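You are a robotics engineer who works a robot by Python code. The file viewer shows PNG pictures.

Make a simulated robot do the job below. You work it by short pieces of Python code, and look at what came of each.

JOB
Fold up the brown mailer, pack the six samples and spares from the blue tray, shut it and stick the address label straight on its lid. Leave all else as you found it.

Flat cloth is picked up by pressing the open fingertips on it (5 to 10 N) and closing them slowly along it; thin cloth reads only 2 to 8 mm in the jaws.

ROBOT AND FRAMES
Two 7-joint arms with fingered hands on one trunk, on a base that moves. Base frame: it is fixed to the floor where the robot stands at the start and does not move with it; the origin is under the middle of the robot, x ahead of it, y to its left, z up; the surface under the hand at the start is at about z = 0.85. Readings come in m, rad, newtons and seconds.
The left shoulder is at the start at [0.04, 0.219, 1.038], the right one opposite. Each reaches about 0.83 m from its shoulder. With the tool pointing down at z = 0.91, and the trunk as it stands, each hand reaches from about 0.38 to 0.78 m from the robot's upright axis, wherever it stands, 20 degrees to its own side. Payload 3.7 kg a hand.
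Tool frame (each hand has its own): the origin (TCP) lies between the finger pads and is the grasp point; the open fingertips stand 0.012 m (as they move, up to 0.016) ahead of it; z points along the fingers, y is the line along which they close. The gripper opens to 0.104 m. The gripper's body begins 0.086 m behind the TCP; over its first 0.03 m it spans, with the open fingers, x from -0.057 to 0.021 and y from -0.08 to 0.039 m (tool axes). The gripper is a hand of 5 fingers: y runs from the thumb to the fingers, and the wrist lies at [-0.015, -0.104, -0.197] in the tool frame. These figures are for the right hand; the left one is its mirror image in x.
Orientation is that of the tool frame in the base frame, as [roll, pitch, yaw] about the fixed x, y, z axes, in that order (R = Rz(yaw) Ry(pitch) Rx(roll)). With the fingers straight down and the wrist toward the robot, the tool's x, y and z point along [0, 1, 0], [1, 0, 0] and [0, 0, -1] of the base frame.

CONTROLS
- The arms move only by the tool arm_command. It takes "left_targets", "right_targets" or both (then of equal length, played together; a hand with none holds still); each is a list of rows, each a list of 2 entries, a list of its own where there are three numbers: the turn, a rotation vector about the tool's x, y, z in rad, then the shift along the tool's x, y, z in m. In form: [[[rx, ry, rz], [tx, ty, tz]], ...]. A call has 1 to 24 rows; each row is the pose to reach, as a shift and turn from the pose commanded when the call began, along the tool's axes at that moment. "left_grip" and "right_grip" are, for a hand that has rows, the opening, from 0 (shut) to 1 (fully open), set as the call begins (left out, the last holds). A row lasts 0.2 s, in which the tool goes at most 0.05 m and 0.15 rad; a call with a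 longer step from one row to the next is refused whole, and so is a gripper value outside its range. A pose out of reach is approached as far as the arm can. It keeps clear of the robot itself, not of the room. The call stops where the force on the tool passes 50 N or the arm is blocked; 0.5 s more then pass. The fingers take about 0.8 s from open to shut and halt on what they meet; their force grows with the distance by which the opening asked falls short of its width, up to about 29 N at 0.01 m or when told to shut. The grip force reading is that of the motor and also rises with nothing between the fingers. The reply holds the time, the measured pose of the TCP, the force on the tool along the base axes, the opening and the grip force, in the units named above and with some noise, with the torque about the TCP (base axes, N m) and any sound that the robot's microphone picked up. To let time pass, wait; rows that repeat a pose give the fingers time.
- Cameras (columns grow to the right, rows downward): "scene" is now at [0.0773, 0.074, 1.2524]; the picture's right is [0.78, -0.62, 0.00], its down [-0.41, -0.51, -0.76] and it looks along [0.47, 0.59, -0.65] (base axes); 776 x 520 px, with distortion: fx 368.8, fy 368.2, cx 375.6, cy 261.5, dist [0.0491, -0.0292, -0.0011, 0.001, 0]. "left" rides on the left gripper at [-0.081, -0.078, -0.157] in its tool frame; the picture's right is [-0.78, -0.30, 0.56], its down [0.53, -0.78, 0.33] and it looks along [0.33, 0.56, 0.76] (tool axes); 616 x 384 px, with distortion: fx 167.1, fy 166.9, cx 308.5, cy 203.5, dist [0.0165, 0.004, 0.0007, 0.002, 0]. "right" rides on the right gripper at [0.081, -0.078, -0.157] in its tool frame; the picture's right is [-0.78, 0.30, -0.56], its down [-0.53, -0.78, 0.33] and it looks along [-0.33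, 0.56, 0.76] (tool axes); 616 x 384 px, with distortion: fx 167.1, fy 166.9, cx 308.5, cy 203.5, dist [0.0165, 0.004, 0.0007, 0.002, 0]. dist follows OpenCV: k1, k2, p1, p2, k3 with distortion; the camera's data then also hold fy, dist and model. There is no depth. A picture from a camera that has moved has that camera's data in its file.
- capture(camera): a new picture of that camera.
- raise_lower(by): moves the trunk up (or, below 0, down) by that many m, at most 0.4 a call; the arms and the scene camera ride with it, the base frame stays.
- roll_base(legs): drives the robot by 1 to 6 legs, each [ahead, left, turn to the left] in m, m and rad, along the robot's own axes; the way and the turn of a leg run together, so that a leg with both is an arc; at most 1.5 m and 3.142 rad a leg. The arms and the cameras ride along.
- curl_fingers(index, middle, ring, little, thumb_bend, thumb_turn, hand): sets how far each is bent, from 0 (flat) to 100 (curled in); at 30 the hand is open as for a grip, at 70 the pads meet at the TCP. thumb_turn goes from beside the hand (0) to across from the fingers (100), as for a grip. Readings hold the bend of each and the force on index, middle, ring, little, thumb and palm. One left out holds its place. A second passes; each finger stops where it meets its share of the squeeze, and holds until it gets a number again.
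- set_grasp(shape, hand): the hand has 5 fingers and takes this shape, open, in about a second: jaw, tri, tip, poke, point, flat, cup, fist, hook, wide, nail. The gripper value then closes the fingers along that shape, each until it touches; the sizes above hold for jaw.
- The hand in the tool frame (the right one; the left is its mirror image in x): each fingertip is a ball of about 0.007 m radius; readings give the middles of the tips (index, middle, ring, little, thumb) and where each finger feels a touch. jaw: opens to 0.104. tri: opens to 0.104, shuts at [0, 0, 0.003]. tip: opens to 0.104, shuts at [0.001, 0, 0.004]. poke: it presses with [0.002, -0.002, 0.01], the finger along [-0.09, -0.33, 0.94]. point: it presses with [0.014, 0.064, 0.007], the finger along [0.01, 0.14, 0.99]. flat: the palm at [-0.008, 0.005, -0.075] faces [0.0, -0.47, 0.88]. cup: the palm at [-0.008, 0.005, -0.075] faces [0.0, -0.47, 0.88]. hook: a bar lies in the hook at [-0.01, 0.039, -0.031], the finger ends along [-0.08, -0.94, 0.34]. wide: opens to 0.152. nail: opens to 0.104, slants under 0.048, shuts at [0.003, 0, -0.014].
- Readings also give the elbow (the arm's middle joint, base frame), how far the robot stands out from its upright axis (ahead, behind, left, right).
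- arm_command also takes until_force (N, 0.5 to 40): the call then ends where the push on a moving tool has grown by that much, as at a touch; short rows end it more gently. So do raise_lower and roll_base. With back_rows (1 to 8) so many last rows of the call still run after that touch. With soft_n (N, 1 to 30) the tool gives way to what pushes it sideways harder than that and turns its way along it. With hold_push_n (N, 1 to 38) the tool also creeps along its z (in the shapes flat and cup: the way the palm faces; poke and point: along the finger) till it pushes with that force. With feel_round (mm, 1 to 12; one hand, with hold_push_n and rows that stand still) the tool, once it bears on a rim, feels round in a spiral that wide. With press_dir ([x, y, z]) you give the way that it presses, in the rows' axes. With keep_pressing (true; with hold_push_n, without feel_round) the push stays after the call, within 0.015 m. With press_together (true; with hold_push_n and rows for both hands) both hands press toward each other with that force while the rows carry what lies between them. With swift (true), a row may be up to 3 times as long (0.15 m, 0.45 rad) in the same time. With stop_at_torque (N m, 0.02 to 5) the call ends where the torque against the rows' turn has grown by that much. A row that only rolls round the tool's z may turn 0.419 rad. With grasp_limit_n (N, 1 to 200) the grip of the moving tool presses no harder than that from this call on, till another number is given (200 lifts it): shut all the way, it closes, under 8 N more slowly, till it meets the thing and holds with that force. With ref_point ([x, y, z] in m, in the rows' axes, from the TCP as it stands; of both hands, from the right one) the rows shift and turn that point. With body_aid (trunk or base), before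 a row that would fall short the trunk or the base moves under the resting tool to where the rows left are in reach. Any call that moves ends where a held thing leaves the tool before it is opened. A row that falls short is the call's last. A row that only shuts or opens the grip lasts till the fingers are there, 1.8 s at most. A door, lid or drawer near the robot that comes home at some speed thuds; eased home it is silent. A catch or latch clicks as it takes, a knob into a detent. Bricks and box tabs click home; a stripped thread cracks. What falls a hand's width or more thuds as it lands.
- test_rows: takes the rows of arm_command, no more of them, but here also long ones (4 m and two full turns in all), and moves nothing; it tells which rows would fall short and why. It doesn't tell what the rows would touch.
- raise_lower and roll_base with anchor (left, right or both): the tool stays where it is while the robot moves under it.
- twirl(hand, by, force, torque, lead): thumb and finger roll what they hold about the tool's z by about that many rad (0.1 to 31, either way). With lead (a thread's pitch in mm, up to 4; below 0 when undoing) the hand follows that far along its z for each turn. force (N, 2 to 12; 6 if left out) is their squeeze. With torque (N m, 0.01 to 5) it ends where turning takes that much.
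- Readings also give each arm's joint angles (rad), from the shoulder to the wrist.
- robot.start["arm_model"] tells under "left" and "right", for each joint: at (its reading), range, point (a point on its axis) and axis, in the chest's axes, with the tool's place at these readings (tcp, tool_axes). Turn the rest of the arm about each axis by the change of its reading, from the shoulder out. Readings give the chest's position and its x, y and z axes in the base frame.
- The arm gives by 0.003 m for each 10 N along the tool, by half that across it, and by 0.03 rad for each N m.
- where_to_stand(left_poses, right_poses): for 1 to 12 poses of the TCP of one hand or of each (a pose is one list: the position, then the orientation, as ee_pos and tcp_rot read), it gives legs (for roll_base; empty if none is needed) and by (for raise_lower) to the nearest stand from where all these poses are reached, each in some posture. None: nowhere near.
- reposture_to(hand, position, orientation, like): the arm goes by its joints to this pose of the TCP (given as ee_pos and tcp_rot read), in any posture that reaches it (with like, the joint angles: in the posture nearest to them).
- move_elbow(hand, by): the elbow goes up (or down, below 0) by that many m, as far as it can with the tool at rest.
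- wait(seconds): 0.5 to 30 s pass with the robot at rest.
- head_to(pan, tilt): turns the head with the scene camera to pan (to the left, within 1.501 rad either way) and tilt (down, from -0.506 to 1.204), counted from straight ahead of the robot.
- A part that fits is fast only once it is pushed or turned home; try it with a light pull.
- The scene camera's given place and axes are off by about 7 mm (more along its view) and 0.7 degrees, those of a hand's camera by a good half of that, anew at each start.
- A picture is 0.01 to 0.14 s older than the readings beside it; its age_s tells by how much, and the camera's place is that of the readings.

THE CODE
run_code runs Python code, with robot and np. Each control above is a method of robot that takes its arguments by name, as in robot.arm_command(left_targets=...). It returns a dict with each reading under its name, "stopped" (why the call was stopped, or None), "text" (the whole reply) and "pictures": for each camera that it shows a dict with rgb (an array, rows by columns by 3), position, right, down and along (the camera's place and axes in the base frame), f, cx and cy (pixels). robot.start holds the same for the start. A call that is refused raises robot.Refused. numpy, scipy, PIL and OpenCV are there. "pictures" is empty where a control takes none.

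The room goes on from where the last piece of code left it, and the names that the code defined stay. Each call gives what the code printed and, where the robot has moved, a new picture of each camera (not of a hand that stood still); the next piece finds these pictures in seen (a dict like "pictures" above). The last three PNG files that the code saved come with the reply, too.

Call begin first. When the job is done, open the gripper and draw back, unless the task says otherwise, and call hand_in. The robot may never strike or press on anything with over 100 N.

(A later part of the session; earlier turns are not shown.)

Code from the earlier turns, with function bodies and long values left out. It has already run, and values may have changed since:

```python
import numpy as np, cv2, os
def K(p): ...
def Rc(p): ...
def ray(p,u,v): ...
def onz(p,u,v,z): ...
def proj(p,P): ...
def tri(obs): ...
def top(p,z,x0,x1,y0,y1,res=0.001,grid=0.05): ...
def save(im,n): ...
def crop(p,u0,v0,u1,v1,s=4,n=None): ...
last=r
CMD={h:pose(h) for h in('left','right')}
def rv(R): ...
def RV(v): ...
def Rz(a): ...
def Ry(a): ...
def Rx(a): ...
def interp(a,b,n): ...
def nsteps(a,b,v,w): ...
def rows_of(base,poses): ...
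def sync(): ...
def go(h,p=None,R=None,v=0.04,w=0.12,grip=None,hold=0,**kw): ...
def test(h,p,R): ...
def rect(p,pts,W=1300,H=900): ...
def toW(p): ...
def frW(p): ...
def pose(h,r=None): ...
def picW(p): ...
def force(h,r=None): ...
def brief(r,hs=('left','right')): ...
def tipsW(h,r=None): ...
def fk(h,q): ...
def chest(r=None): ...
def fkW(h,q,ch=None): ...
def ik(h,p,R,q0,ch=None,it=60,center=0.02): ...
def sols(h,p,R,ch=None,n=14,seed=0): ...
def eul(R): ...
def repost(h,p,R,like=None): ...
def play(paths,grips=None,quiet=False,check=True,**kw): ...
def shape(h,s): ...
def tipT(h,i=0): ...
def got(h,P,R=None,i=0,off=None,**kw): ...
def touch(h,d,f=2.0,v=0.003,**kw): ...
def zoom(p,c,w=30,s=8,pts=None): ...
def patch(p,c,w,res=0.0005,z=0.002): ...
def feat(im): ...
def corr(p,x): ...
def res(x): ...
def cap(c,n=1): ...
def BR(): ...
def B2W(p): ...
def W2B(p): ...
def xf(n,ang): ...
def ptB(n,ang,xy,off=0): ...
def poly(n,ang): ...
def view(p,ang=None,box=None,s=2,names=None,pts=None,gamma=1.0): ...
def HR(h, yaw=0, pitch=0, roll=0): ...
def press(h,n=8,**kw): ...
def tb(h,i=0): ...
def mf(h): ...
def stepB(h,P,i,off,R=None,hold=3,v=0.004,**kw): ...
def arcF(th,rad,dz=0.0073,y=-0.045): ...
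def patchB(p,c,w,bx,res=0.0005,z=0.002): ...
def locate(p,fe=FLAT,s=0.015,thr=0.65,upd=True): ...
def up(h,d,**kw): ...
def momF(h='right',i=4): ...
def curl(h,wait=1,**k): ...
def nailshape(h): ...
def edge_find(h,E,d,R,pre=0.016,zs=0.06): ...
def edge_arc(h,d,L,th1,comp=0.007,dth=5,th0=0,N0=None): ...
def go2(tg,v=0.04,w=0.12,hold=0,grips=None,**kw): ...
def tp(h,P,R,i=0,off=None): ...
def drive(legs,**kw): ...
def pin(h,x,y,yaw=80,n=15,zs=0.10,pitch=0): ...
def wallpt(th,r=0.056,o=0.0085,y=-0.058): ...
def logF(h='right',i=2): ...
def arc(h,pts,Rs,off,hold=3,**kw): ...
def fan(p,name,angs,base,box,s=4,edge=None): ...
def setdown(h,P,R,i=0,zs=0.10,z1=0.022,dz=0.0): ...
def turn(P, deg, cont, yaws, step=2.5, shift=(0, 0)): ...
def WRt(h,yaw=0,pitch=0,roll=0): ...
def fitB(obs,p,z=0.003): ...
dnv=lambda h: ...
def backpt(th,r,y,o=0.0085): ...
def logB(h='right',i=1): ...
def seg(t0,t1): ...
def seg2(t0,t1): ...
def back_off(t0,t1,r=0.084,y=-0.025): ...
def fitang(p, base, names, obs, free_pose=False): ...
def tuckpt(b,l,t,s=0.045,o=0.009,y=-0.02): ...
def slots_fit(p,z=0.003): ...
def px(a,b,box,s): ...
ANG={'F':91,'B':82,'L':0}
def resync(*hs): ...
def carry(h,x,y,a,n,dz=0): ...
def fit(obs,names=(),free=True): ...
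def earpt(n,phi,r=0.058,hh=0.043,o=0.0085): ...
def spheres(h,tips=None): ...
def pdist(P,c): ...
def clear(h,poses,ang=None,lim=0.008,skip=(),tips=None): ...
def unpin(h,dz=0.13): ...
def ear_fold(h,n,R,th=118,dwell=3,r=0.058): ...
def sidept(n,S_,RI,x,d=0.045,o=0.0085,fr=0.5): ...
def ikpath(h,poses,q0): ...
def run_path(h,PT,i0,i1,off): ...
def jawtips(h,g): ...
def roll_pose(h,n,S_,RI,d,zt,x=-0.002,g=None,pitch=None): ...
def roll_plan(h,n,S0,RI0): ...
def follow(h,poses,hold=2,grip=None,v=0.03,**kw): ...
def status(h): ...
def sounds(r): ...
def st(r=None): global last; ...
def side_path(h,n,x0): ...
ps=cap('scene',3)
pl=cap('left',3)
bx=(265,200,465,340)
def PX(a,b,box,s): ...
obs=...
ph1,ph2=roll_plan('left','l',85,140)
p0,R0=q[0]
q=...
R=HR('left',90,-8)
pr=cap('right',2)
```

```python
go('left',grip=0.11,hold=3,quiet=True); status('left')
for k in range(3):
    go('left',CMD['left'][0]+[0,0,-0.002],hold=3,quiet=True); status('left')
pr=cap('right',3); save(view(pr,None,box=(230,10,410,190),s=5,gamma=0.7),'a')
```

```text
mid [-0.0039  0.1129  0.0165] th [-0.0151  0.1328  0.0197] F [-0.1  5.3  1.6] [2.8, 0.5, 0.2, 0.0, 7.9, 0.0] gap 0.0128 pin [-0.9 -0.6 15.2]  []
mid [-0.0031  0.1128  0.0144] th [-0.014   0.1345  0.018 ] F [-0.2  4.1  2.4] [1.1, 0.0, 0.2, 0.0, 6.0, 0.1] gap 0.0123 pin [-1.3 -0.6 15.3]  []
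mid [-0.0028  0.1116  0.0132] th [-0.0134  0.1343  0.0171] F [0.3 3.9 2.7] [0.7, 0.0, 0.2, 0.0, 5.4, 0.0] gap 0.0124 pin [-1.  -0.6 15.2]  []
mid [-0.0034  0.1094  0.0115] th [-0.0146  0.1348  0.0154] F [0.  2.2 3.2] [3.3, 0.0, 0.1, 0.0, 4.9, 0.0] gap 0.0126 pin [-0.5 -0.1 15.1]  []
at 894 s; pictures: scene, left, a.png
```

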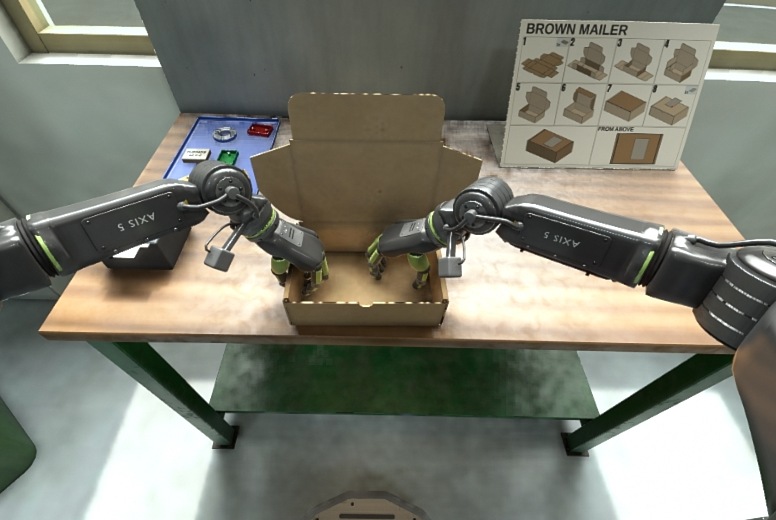

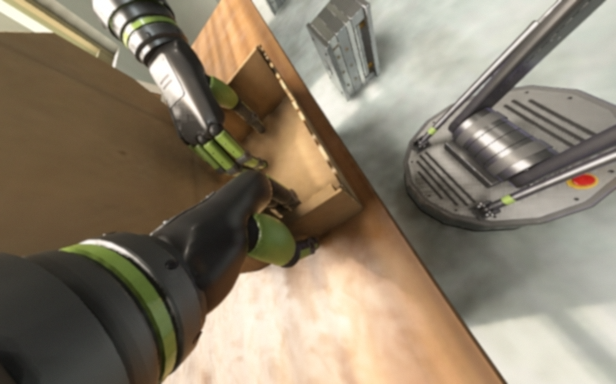

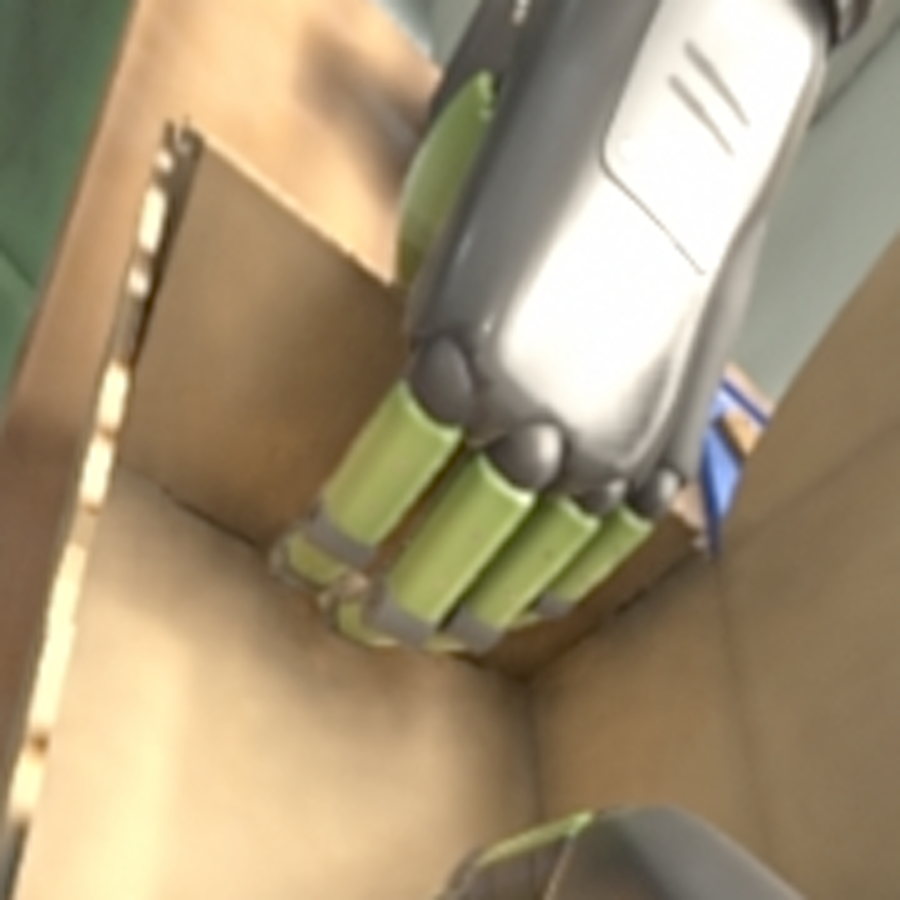

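```python
go('left',CMD['left'][0]+[0,0,0.003],hold=1,quiet=True)
for g in (0.15,0.19,0.24,0.32):
    go('left',grip=g,hold=2,quiet=True); status('left')
up('left',0.085,v=0.02); status('left')
pr=cap('right',3); save(view(pr,None,box=(230,10,410,190),s=5,gamma=0.7),'a')
ps=cap('scene',3); save(view(ps,None,box=(265,200,465,340),s=7,gamma=0.8),'b')
```

```text
mid [-0.0024  0.1043  0.0105] th [-0.0129  0.1356  0.0159] F [ 0.1  0.2 -0.1] [0.5, 0.3, 0.1, 0.0, 0.9, 0.0] gap 0.0161 pin [-1.1  0.1 15.2]  []
mid [-0.0027  0.1024  0.0107] th [-0.0132  0.1357  0.0157] F [ 0.2 -0.4  0.3] [0.2, 0.3, 0.0, 0.0, 0.0, 0.0] gap 0.0197 pin [-0.9  0.  15.4]  []
mid [-0.0028  0.0996  0.0095] th [-0.0133  0.1393  0.0161] F [-0.1 -0.6  0.4] [0.5, 0.3, 0.0, 0.1, 0.0, 0.1] gap 0.0265 pin [-1.3  0.1 15.4]  []
mid [-0.0024  0.0953  0.0097] th [-0.0128  0.143   0.0173] F [-0.3 -0.1  0.7] [3.0, 0.5, 0.1, 0.0, 0.0, 0.0] gap 0.0336 pin [-0.9  0.1 15.2]  []
mid [-0.0035  0.0945  0.0949] th [-0.0139  0.1422  0.1026] F [-0.6 -0.3 -0.8] [0.0, 0.0, 0.0, 0.0, 0.0, 0.0] gap 0.0336 pin [-0.5 -0.4 15.2]  []
at 903 s; pictures: scene, left, a.png, b.png
```

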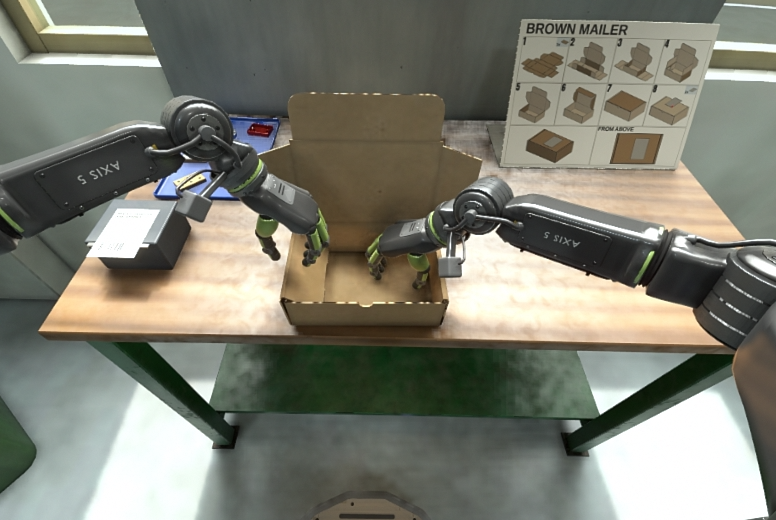

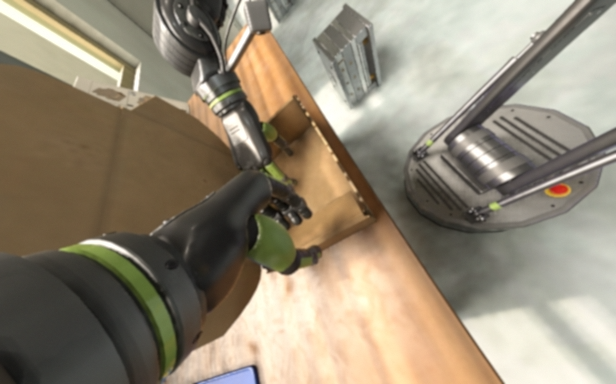

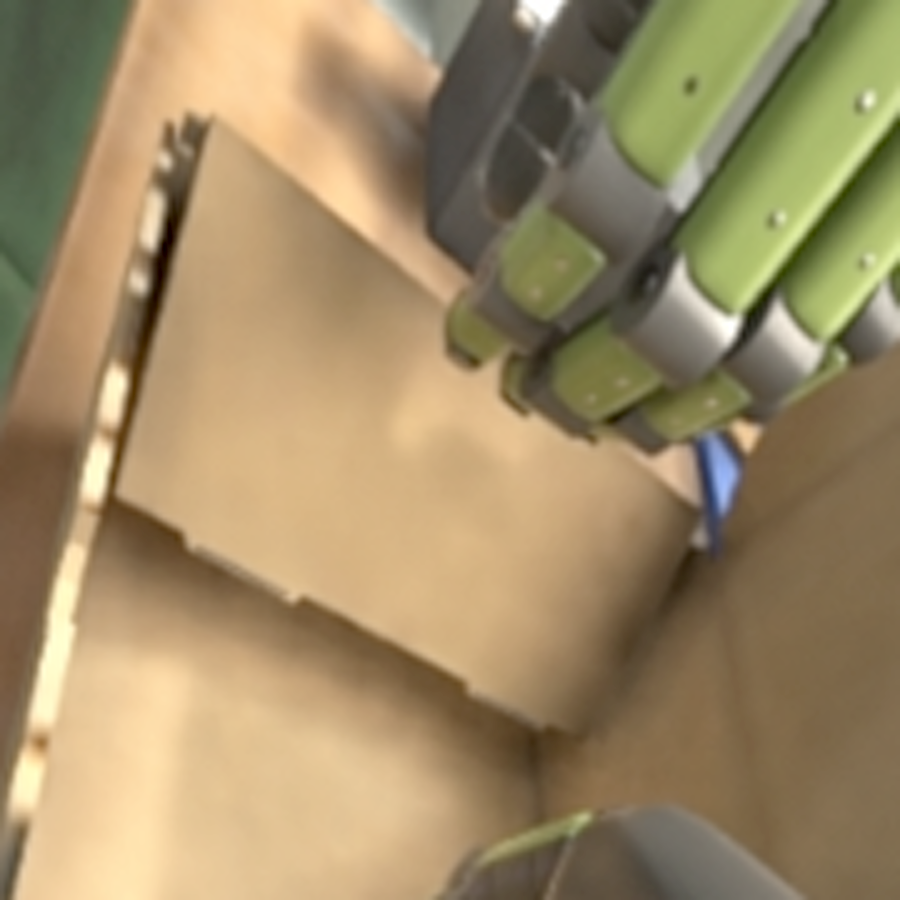

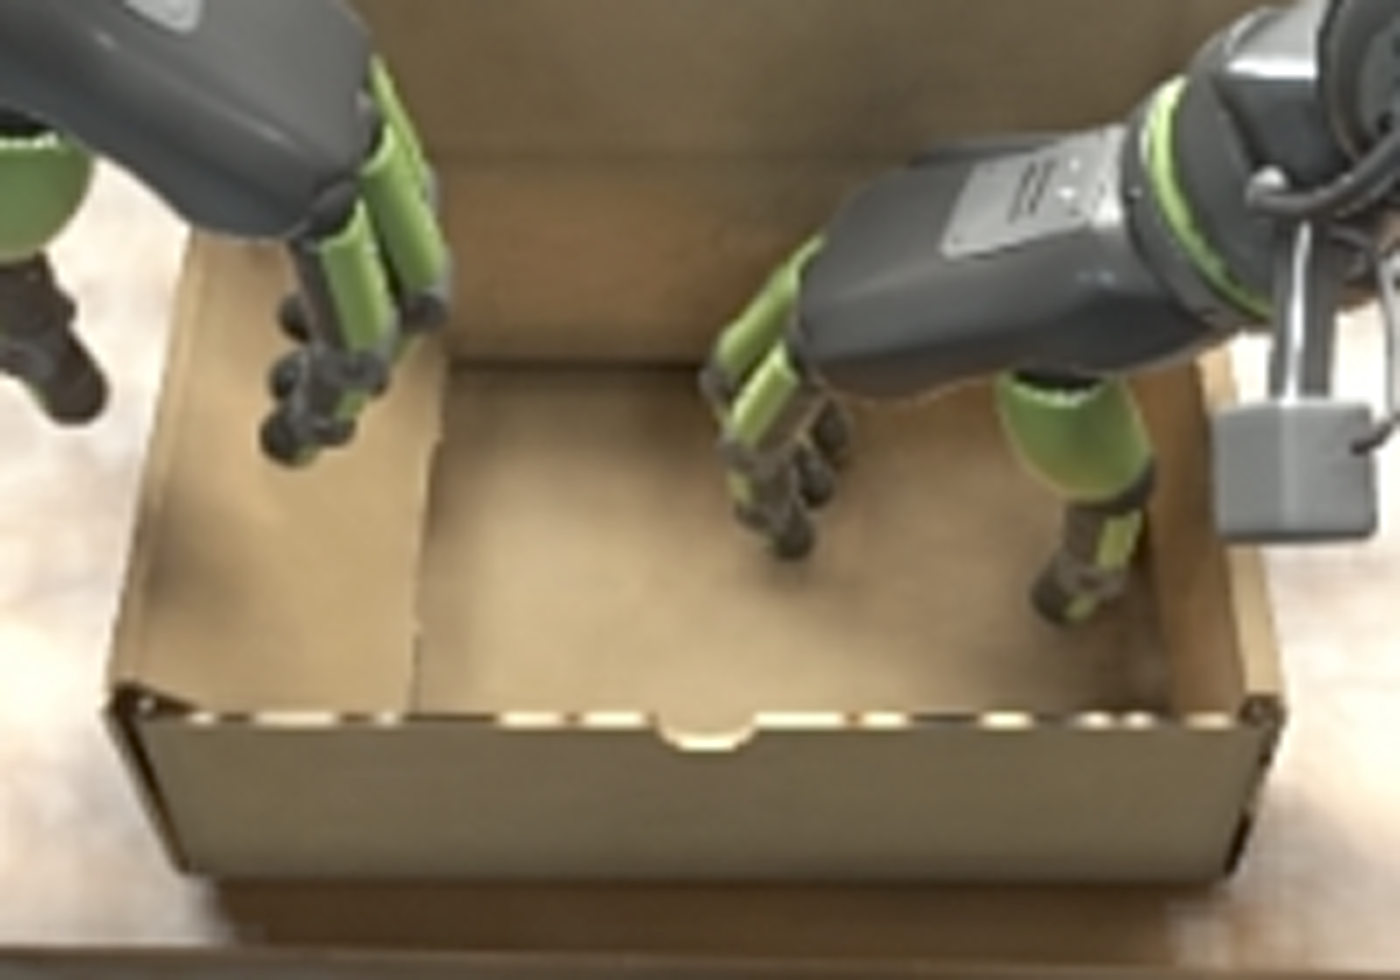

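```python
go('left',B2W([-0.01,0.2,0.16]),HR('left',88,12),quiet=True)
shape('left','flat'); st(robot.wait(seconds=0.5))
OL=tipT('left',1); print(OL,[tipT('left',i) for i in range(5)])
R=HR('left',90,12); fd=np.array([0,0.88,0.47]); OF=OL-0.04*fd
got('left',B2W([-0.008,0.121,0.115]),R,off=OF,quiet=True); resync('left')
print([tb('left',i) for i in range(5)])
got('left',B2W([-0.008,0.121,0.08]),R,off=OF,v=0.003,until_force=3,quiet=True)
def pf(): 
    p,R_=pose('left'); print(W2B(p+R_@OF).round(4),mf('left').round(1),last['left_finger forces'],'pin',mf('right').round(1))
pf()
for k in range(3):
    go('left',CMD['left'][0]+[0,0,-0.0025],hold=3,quiet=True); pf()
pr=cap('right',3); save(view(pr,None,box=(230,10,410,190),s=5,gamma=0.7),'a')
ps=cap('scene',3); save(view(ps,None,box=(265,200,465,340),s=7,gamma=0.8),'b')
```

```text
[ 0.0112  0.1061 -0.0186] [array([-0.0126,  0.0956, -0.0249]), array([ 0.0112,  0.1061, -0.0186]), array([ 0.0322,  0.0959, -0.0197]), array([ 0.0551,  0.0762, -0.0356]), array([-0.0404,  0.0567, -0.0471])]
[array([-0.0317,  0.0954,  0.1072]), array([-0.0078,  0.0839,  0.1033]), array([0.0131, 0.0942, 0.1022]), array([0.0356, 0.1163, 0.1152]), array([-0.0596,  0.1381,  0.1207])]
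[-0.0087  0.1196  0.0816] [-0.1 -0.2  3. ] [0.0, 0.1, 1.9, 0.1, 0.0, 0.0] pin [-0.6 -0.1 15. ]
[-0.0095  0.1197  0.0784] [-0.2 -0.6  1.7] [0.1, 0.0, 0.0, 2.1, 0.0, 0.0] pin [-0.9  0.1 15. ]
[-0.0101  0.1196  0.0786] [ 0.  -0.9  3.9] [0.0, 0.0, 0.0, 3.7, 0.8, 0.1] pin [-0.7 -0.3 15.3]
[-0.0107  0.1193  0.0765] [-0.5 -0.7  6.6] [0.1, 0.1, 0.0, 4.3, 2.2, 0.0] pin [-0.1  0.  15.4]
at 914 s; pictures: scene, left, a.png, b.png
```

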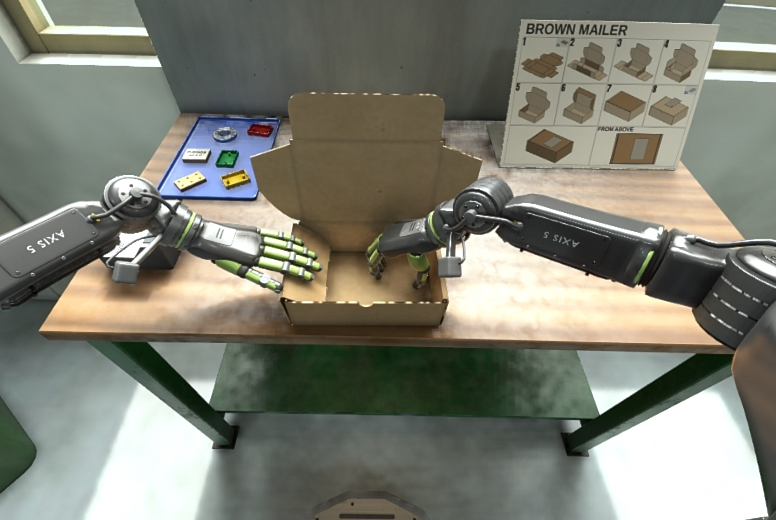

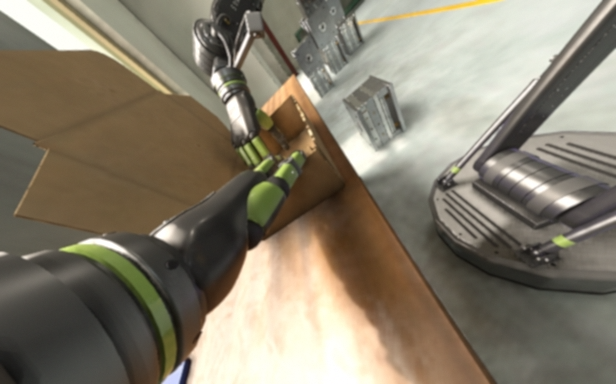

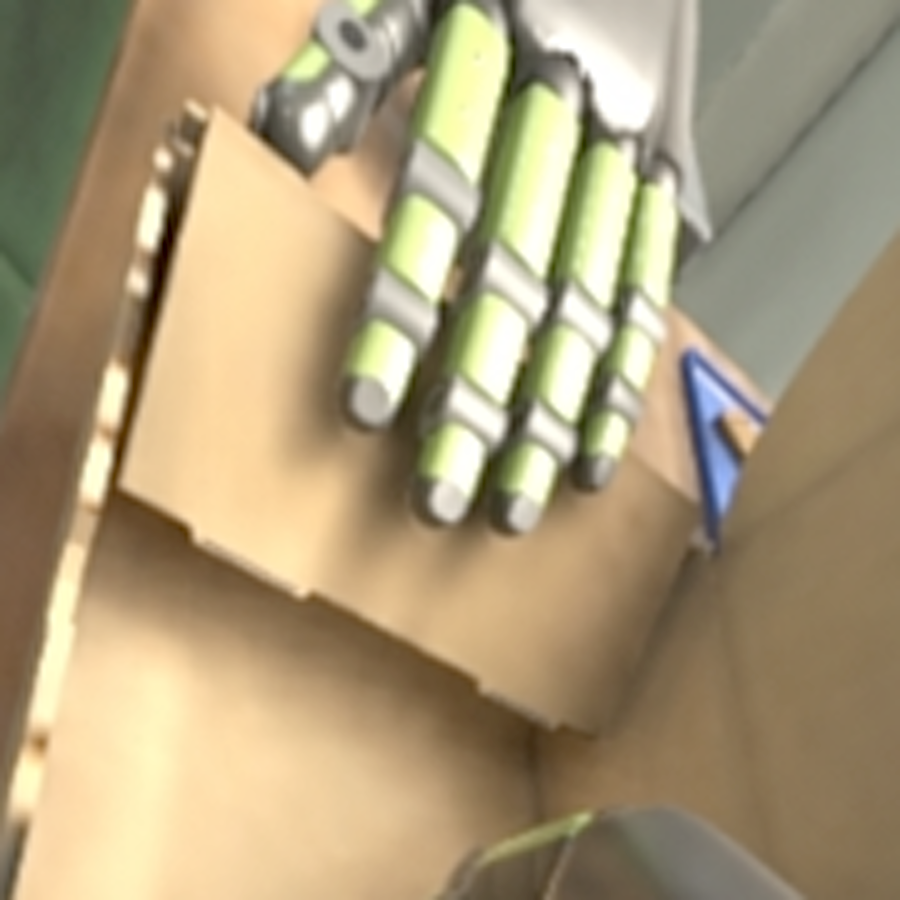

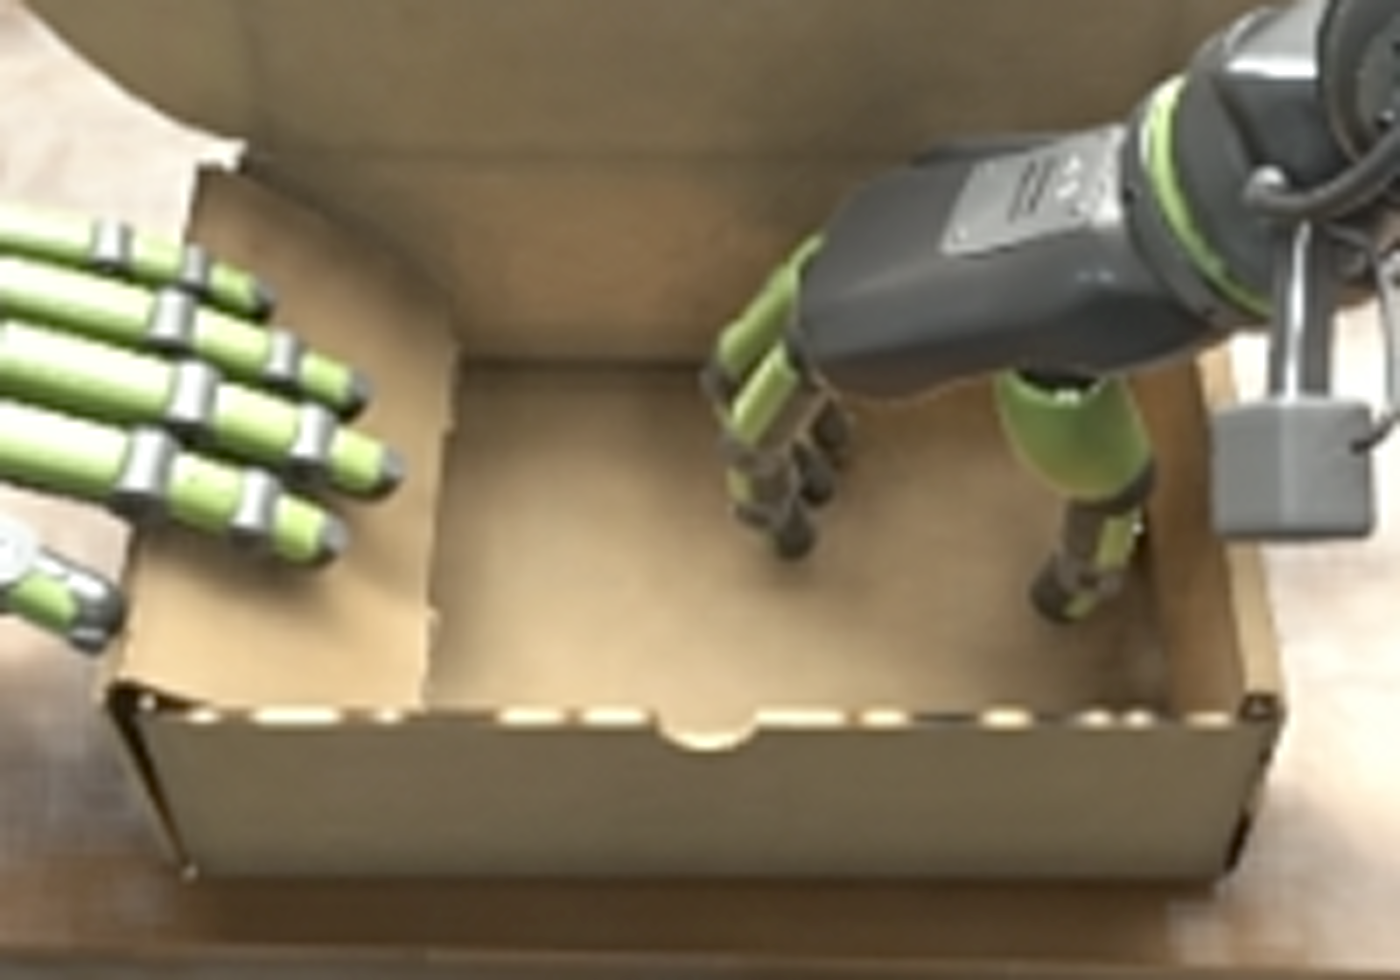

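```python
up('left',0.08)
go('left',B2W([-0.01,0.17,0.16]),HR('left',90,5),quiet=True)
shape('left','jaw'); go('left',grip=0.25,hold=4,quiet=True); resync('left')
R=HR('left',90,8)
got('left',B2W([-0.012,0.123,0.11]),R,i=4,quiet=True); resync('left')
ps=cap('scene',3); pr=cap('right',3)
an=dict(ANG); an.update(Sl=85,Rl=55,Il=88)
save(view(ps,an,box=(270,270,330,330),s=16,gamma=0.8,names=['Sl','Rl','Il']),'b')
save(view(pr,an,box=(250,20,300,70),s=16,gamma=0.7,names=['Sl','Rl','Il']),'a')
print([tb('left',i) for i in range(5)])
```

```text
[array([-0.0165,  0.0809,  0.1128]), array([-0.0004,  0.0808,  0.1129]), array([0.0168, 0.0819, 0.1173]), array([0.0309, 0.08  , 0.1299]), array([-0.0123,  0.123 ,  0.109 ])]
at 922 s; pictures: scene, left, b.png, a.png
```

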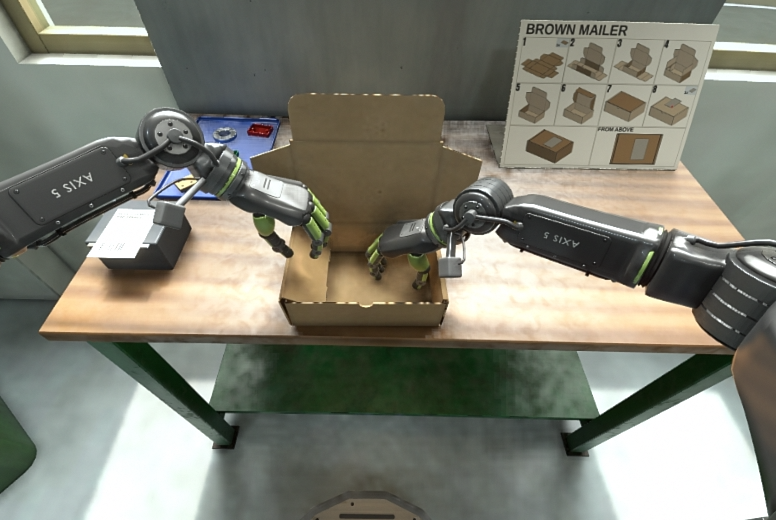

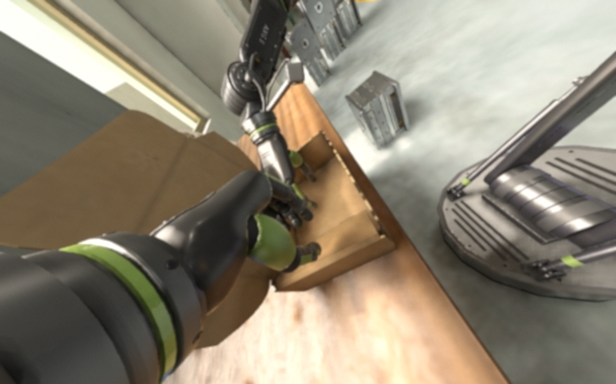

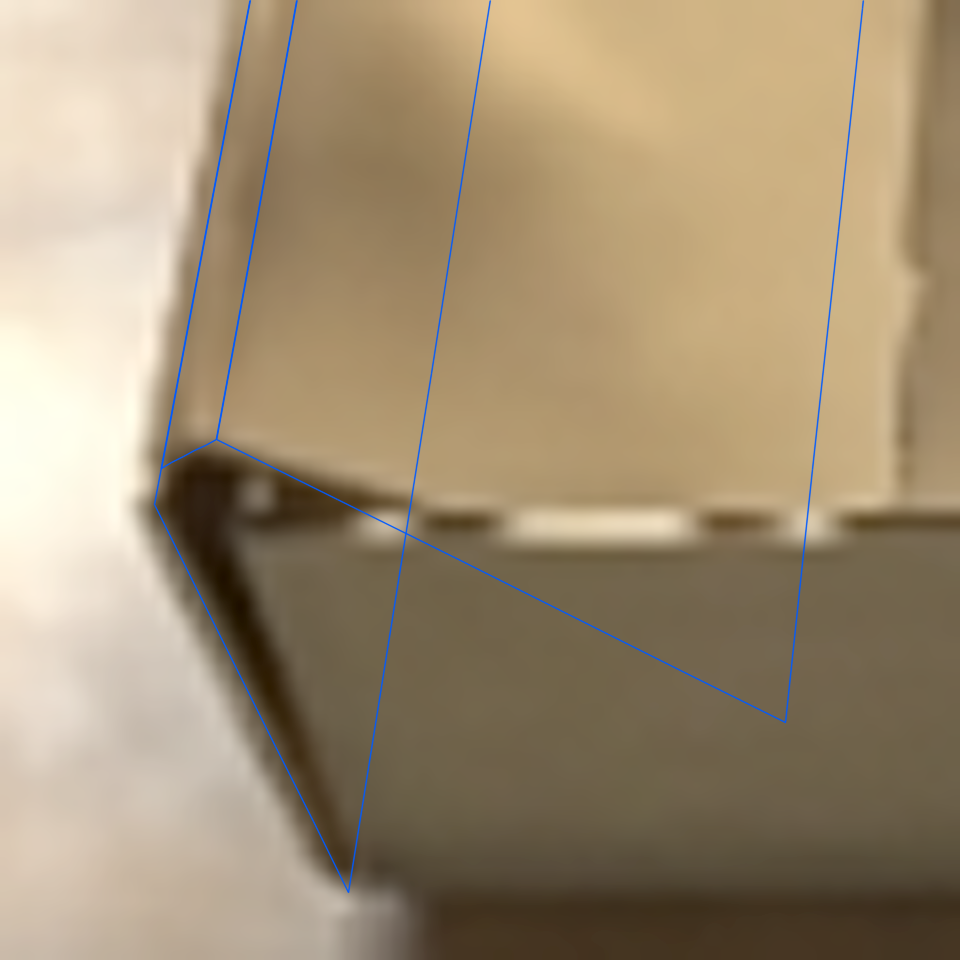

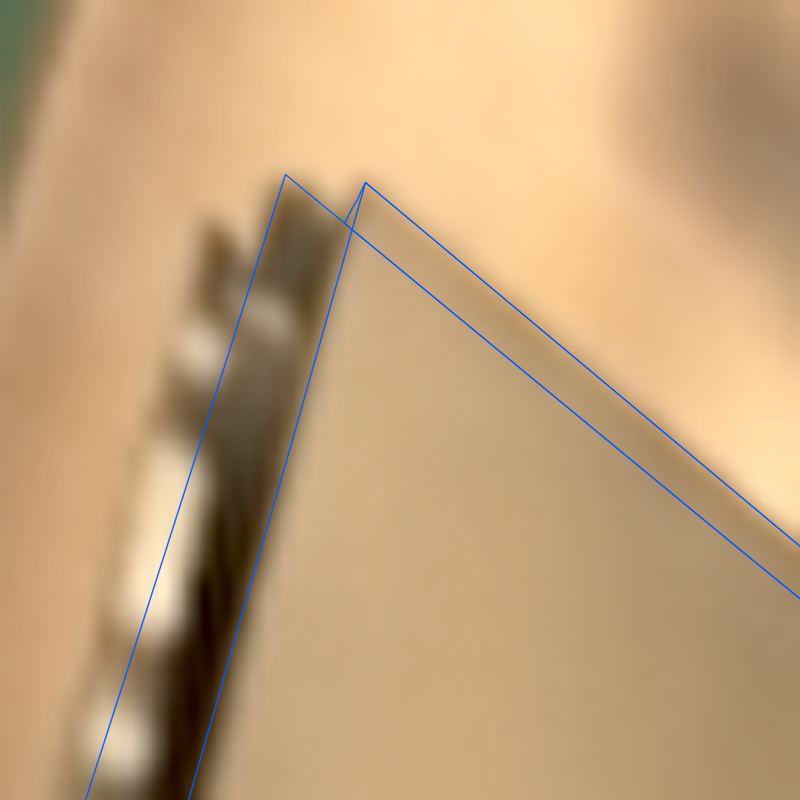

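```python
R=HR('left',90,4); OT=tipT('left',4)
got('left',B2W([-0.012,0.1245,0.096]),R,off=OT,quiet=True)
got('left',B2W([-0.012,0.1245,0.085]),R,off=OT,v=0.002,until_force=1.5,quiet=True); status('left')
for y,z in ((0.122,0.087),(0.119,0.084),(0.117,0.081),(0.116,0.078)):
    got('left',B2W([-0.012,y,z]),R,off=OT,v=0.002,hold=3,quiet=True); status('left')
ps=cap('scene',3); pr=cap('right',3)
save(view(ps,an,box=(270,270,330,330),s=14,gamma=0.8,names=['Sl','Rl','Il']),'b')
save(view(pr,None,box=(230,10,410,190),s=5,gamma=0.7),'a')
```

```text
!! 924.6 {'stopped in row 6 (left hand)': "the force on the tool changed by as much as was asked; the commanded pose now lies on the row's line, as far along as the tool got"}
mid [-0.0013  0.0813  0.0913] th [-0.0123  0.1216  0.0889] F [-1.  -0.4  0.1] [0.0, 0.1, 0.0, 0.0, 1.3, 0.1] gap 0.0257 pin [-1.4 -0.2 15.4] stopped in row 6 (left hand): the force on the tool changed by as much as was asked; the commanded pose now lies on the row's line, as far along as the tool got []
mid [0.0018 0.0792 0.0906] th [-0.0101  0.1209  0.0889] F [-0.3 -0.7  2.5] [0.1, 0.0, 0.0, 0.0, 2.7, 0.1] gap 0.0271 pin [-1.   0.3 15.6]  []
mid [0.0013 0.0776 0.0878] th [-0.0104  0.1193  0.0861] F [ 0.1 -0.9  4.3] [0.0, 0.0, 0.1, 0.0, 4.5, 0.0] gap 0.0262 pin [-1.1  0.7 15. ]  []
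mid [0.001  0.0738 0.0853] th [-0.0107  0.1139  0.0837] F [ 0.4 -2.   5.2] [0.0, 0.1, 0.0, 0.1, 5.1, 0.0] gap 0.027 pin [-1.   0.8 15.2]  []
mid [0.0015 0.073  0.0837] th [-0.0102  0.1131  0.0821] F [ 0.4 -2.3  7.9] [0.0, 0.0, 0.1, 0.1, 7.7, 0.0] gap 0.0274 pin [-0.8  0.9 14.8]  []
at 929 s; pictures: scene, left, b.png, a.png
```

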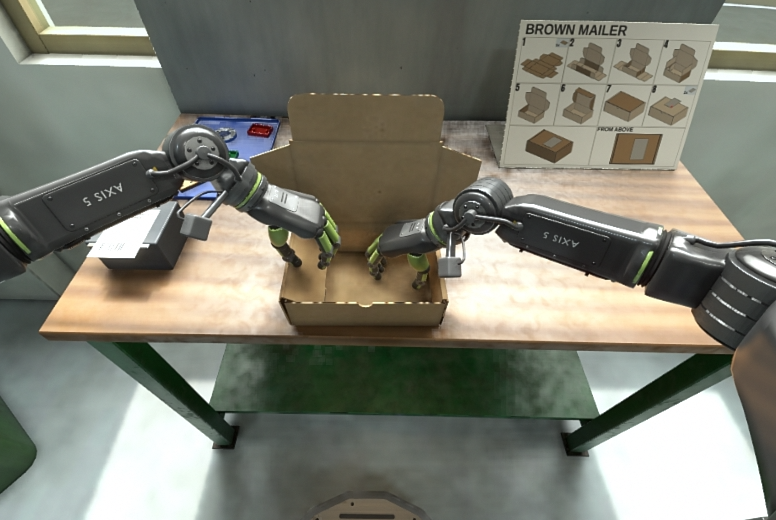

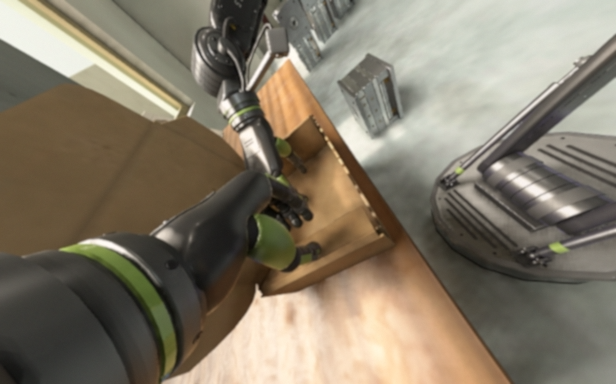

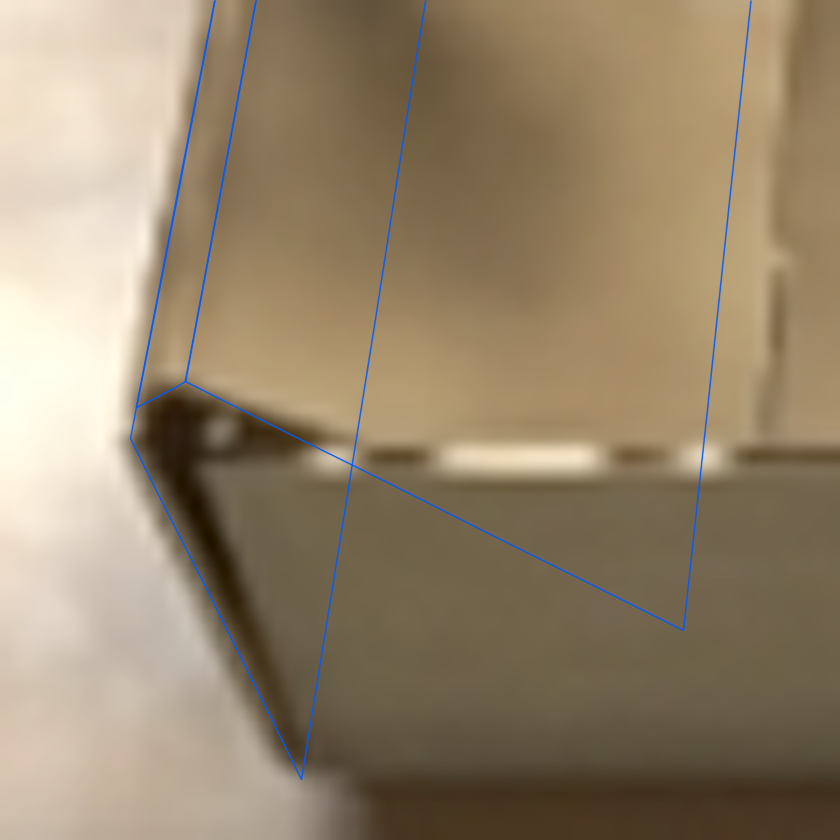

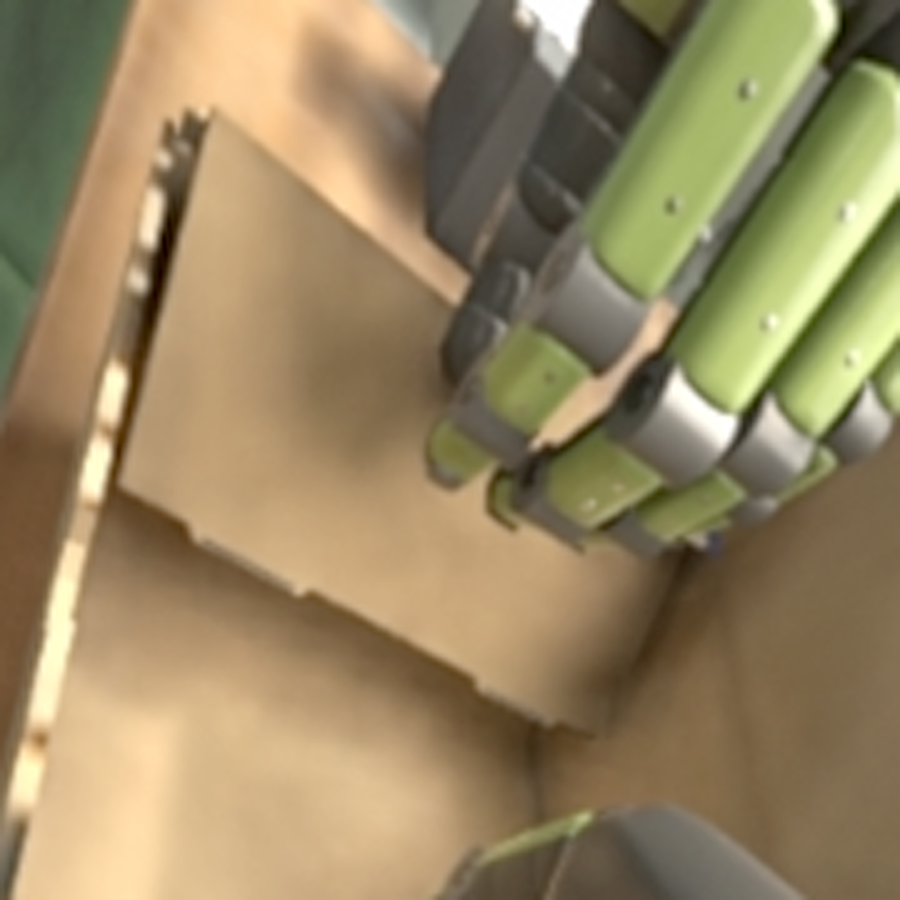

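```python
up('left',0.03)
R=HR('left',90,35)
go('left',B2W([-0.013,0.14,0.115]),R,grip=0.09,hold=3,quiet=True); resync('left')
OM=tipT('left',1); print(tb('left',1),tb('left',4),tb('left',0),tb('left',2))
got('left',B2W([-0.002,0.1235,0.096]),R,off=OM,v=0.01,quiet=True); status('left')
for y,z in ((0.1225,0.091),(0.118,0.090),(0.1145,0.088),(0.1135,0.085),(0.113,0.082)):
    got('left',B2W([-0.002,y,z]),R,off=OM,v=0.002,hold=3,quiet=True); status('left')
ps=cap('scene',3); pr=cap('right',3)
save(view(ps,an,box=(270,270,330,330),s=14,gamma=0.8,names=['Sl','Rl','Il']),'b')
save(view(pr,None,box=(230,10,410,190),s=5,gamma=0.7),'a')
```

```text
[-0.0023  0.1286  0.1178] [-0.0126  0.1493  0.1064] [-0.0188  0.1284  0.1181] [0.0153 0.1318 0.1223]
mid [-0.0018  0.1233  0.0964] th [-0.0122  0.144   0.085 ] F [ 0.5  0.3 -0.6] [0.0, 0.1, 0.1, 0.0, 0.1, 0.0] gap 0.0078 pin [-1.4 -0.9 15.2]  []
mid [-0.0019  0.1234  0.0917] th [-0.0123  0.1441  0.0803] F [-0.3  0.1  0.2] [0.0, 0.0, 0.0, 0.0, 0.0, 0.0] gap 0.0078 pin [-1.1 -0.3 15.4]  []
mid [-0.0011  0.1184  0.0907] th [-0.0122  0.1402  0.0782] F [0.2 0.5 0.1] [0.0, 0.0, 0.1, 0.0, 0.6, 0.0] gap 0.008 pin [-1.3 -0.3 15.4]  []
mid [-0.0005  0.1151  0.0892] th [-0.0115  0.1369  0.0767] F [0.  0.5 0.1] [0.0, 0.0, 0.0, 0.0, 0.5, 0.1] gap 0.0108 pin [-1.4 -0.5 15.3]  []
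mid [-0.0007  0.1134  0.0861] th [-0.0112  0.1337  0.0738] F [-0.   1.3  0.4] [0.1, 0.0, 0.0, 0.0, 1.6, 0.0] gap 0.0066 pin [-1.2 -0.7 15.4]  []
mid [-0.001   0.115   0.0833] th [-0.012   0.1353  0.0717] F [0.2 0.6 2.1] [3.3, 2.0, 2.0, 0.0, 6.9, 0.0] gap 0.0106 pin [-1.1 -0.3 15.2]  []
at 941 s; pictures: scene, left, b.png, a.png
```

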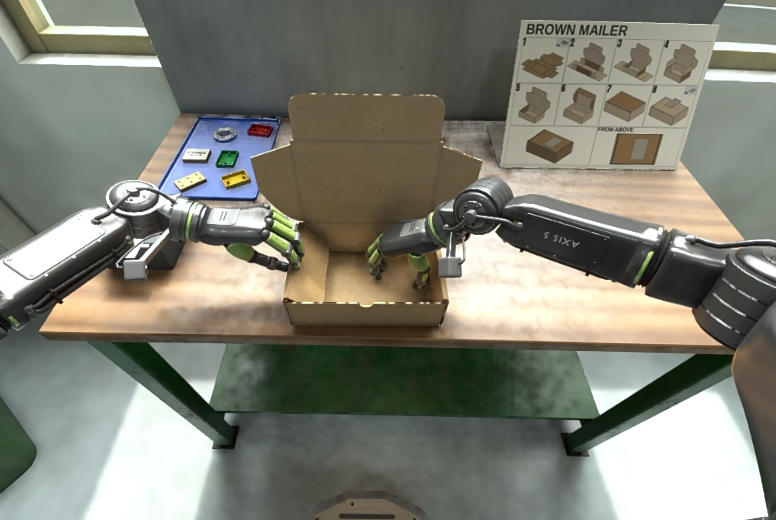

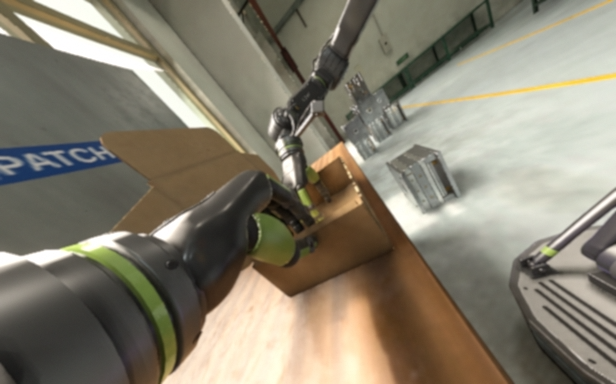

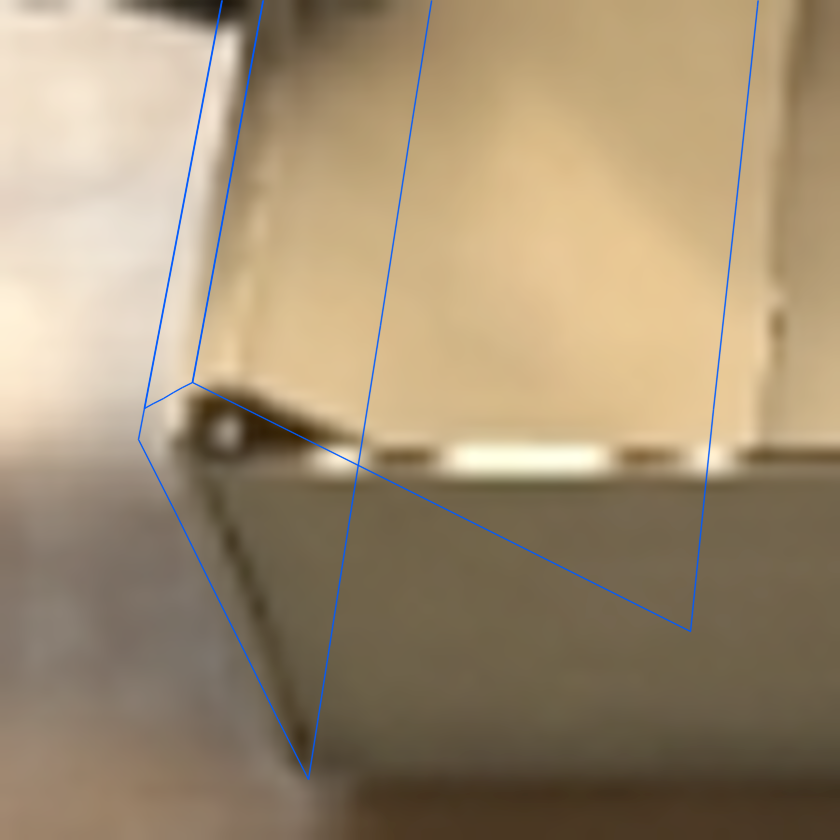

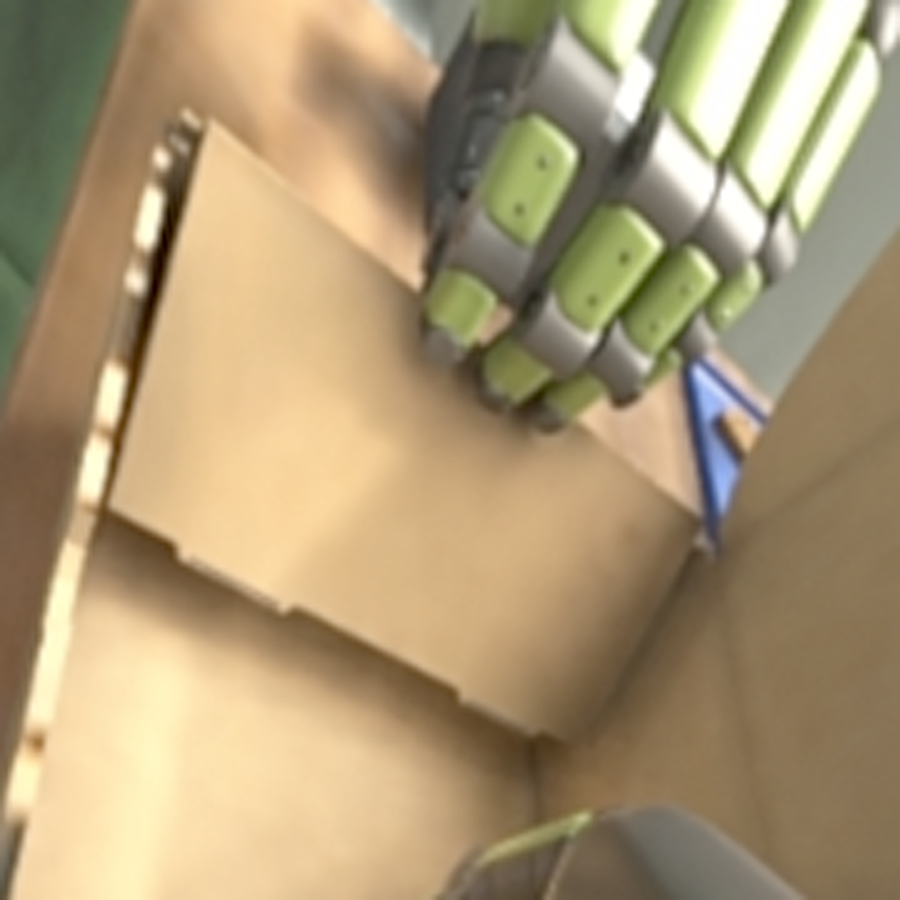

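```python
for y,z in ((0.112,0.079),(0.1115,0.076),(0.111,0.073)):
    got('left',B2W([-0.002,y,z]),R,off=OM,v=0.002,hold=3,quiet=True); status('left')
ps=cap('scene',3); pr=cap('right',3)
an.update(Sl=90,Rl=75,Il=75)
save(view(ps,an,box=(270,270,330,330),s=14,gamma=0.8,names=['Sl','Rl','Il']),'b')
save(view(pr,an,box=(230,10,410,190),s=5,gamma=0.7,names=['Sl','Rl','Il']),'a')
```

```text
mid [-0.0007  0.1136  0.0834] th [-0.012   0.1338  0.0698] F [-0.7  0.9  5. ] [1.1, 1.0, 2.7, 0.0, 4.5, 0.0] gap 0.0094 pin [-1.1 -0.2 15.4]  []
mid [-0.0001  0.1124  0.0804] th [-0.0117  0.1337  0.0677] F [-0.4  1.9  6.9] [1.3, 1.5, 2.9, 0.0, 4.5, 0.1] gap 0.009 pin [-1.  -0.1 15.4]  []
mid [0.0001 0.1122 0.0779] th [-0.0113  0.1328  0.0663] F [-0.3  3.   8.8] [2.4, 2.1, 1.4, 0.0, 6.8, 0.1] gap 0.0091 pin [-0.8 -0.7 15.2]  []
at 945 s; pictures: scene, left, b.png, a.png
```

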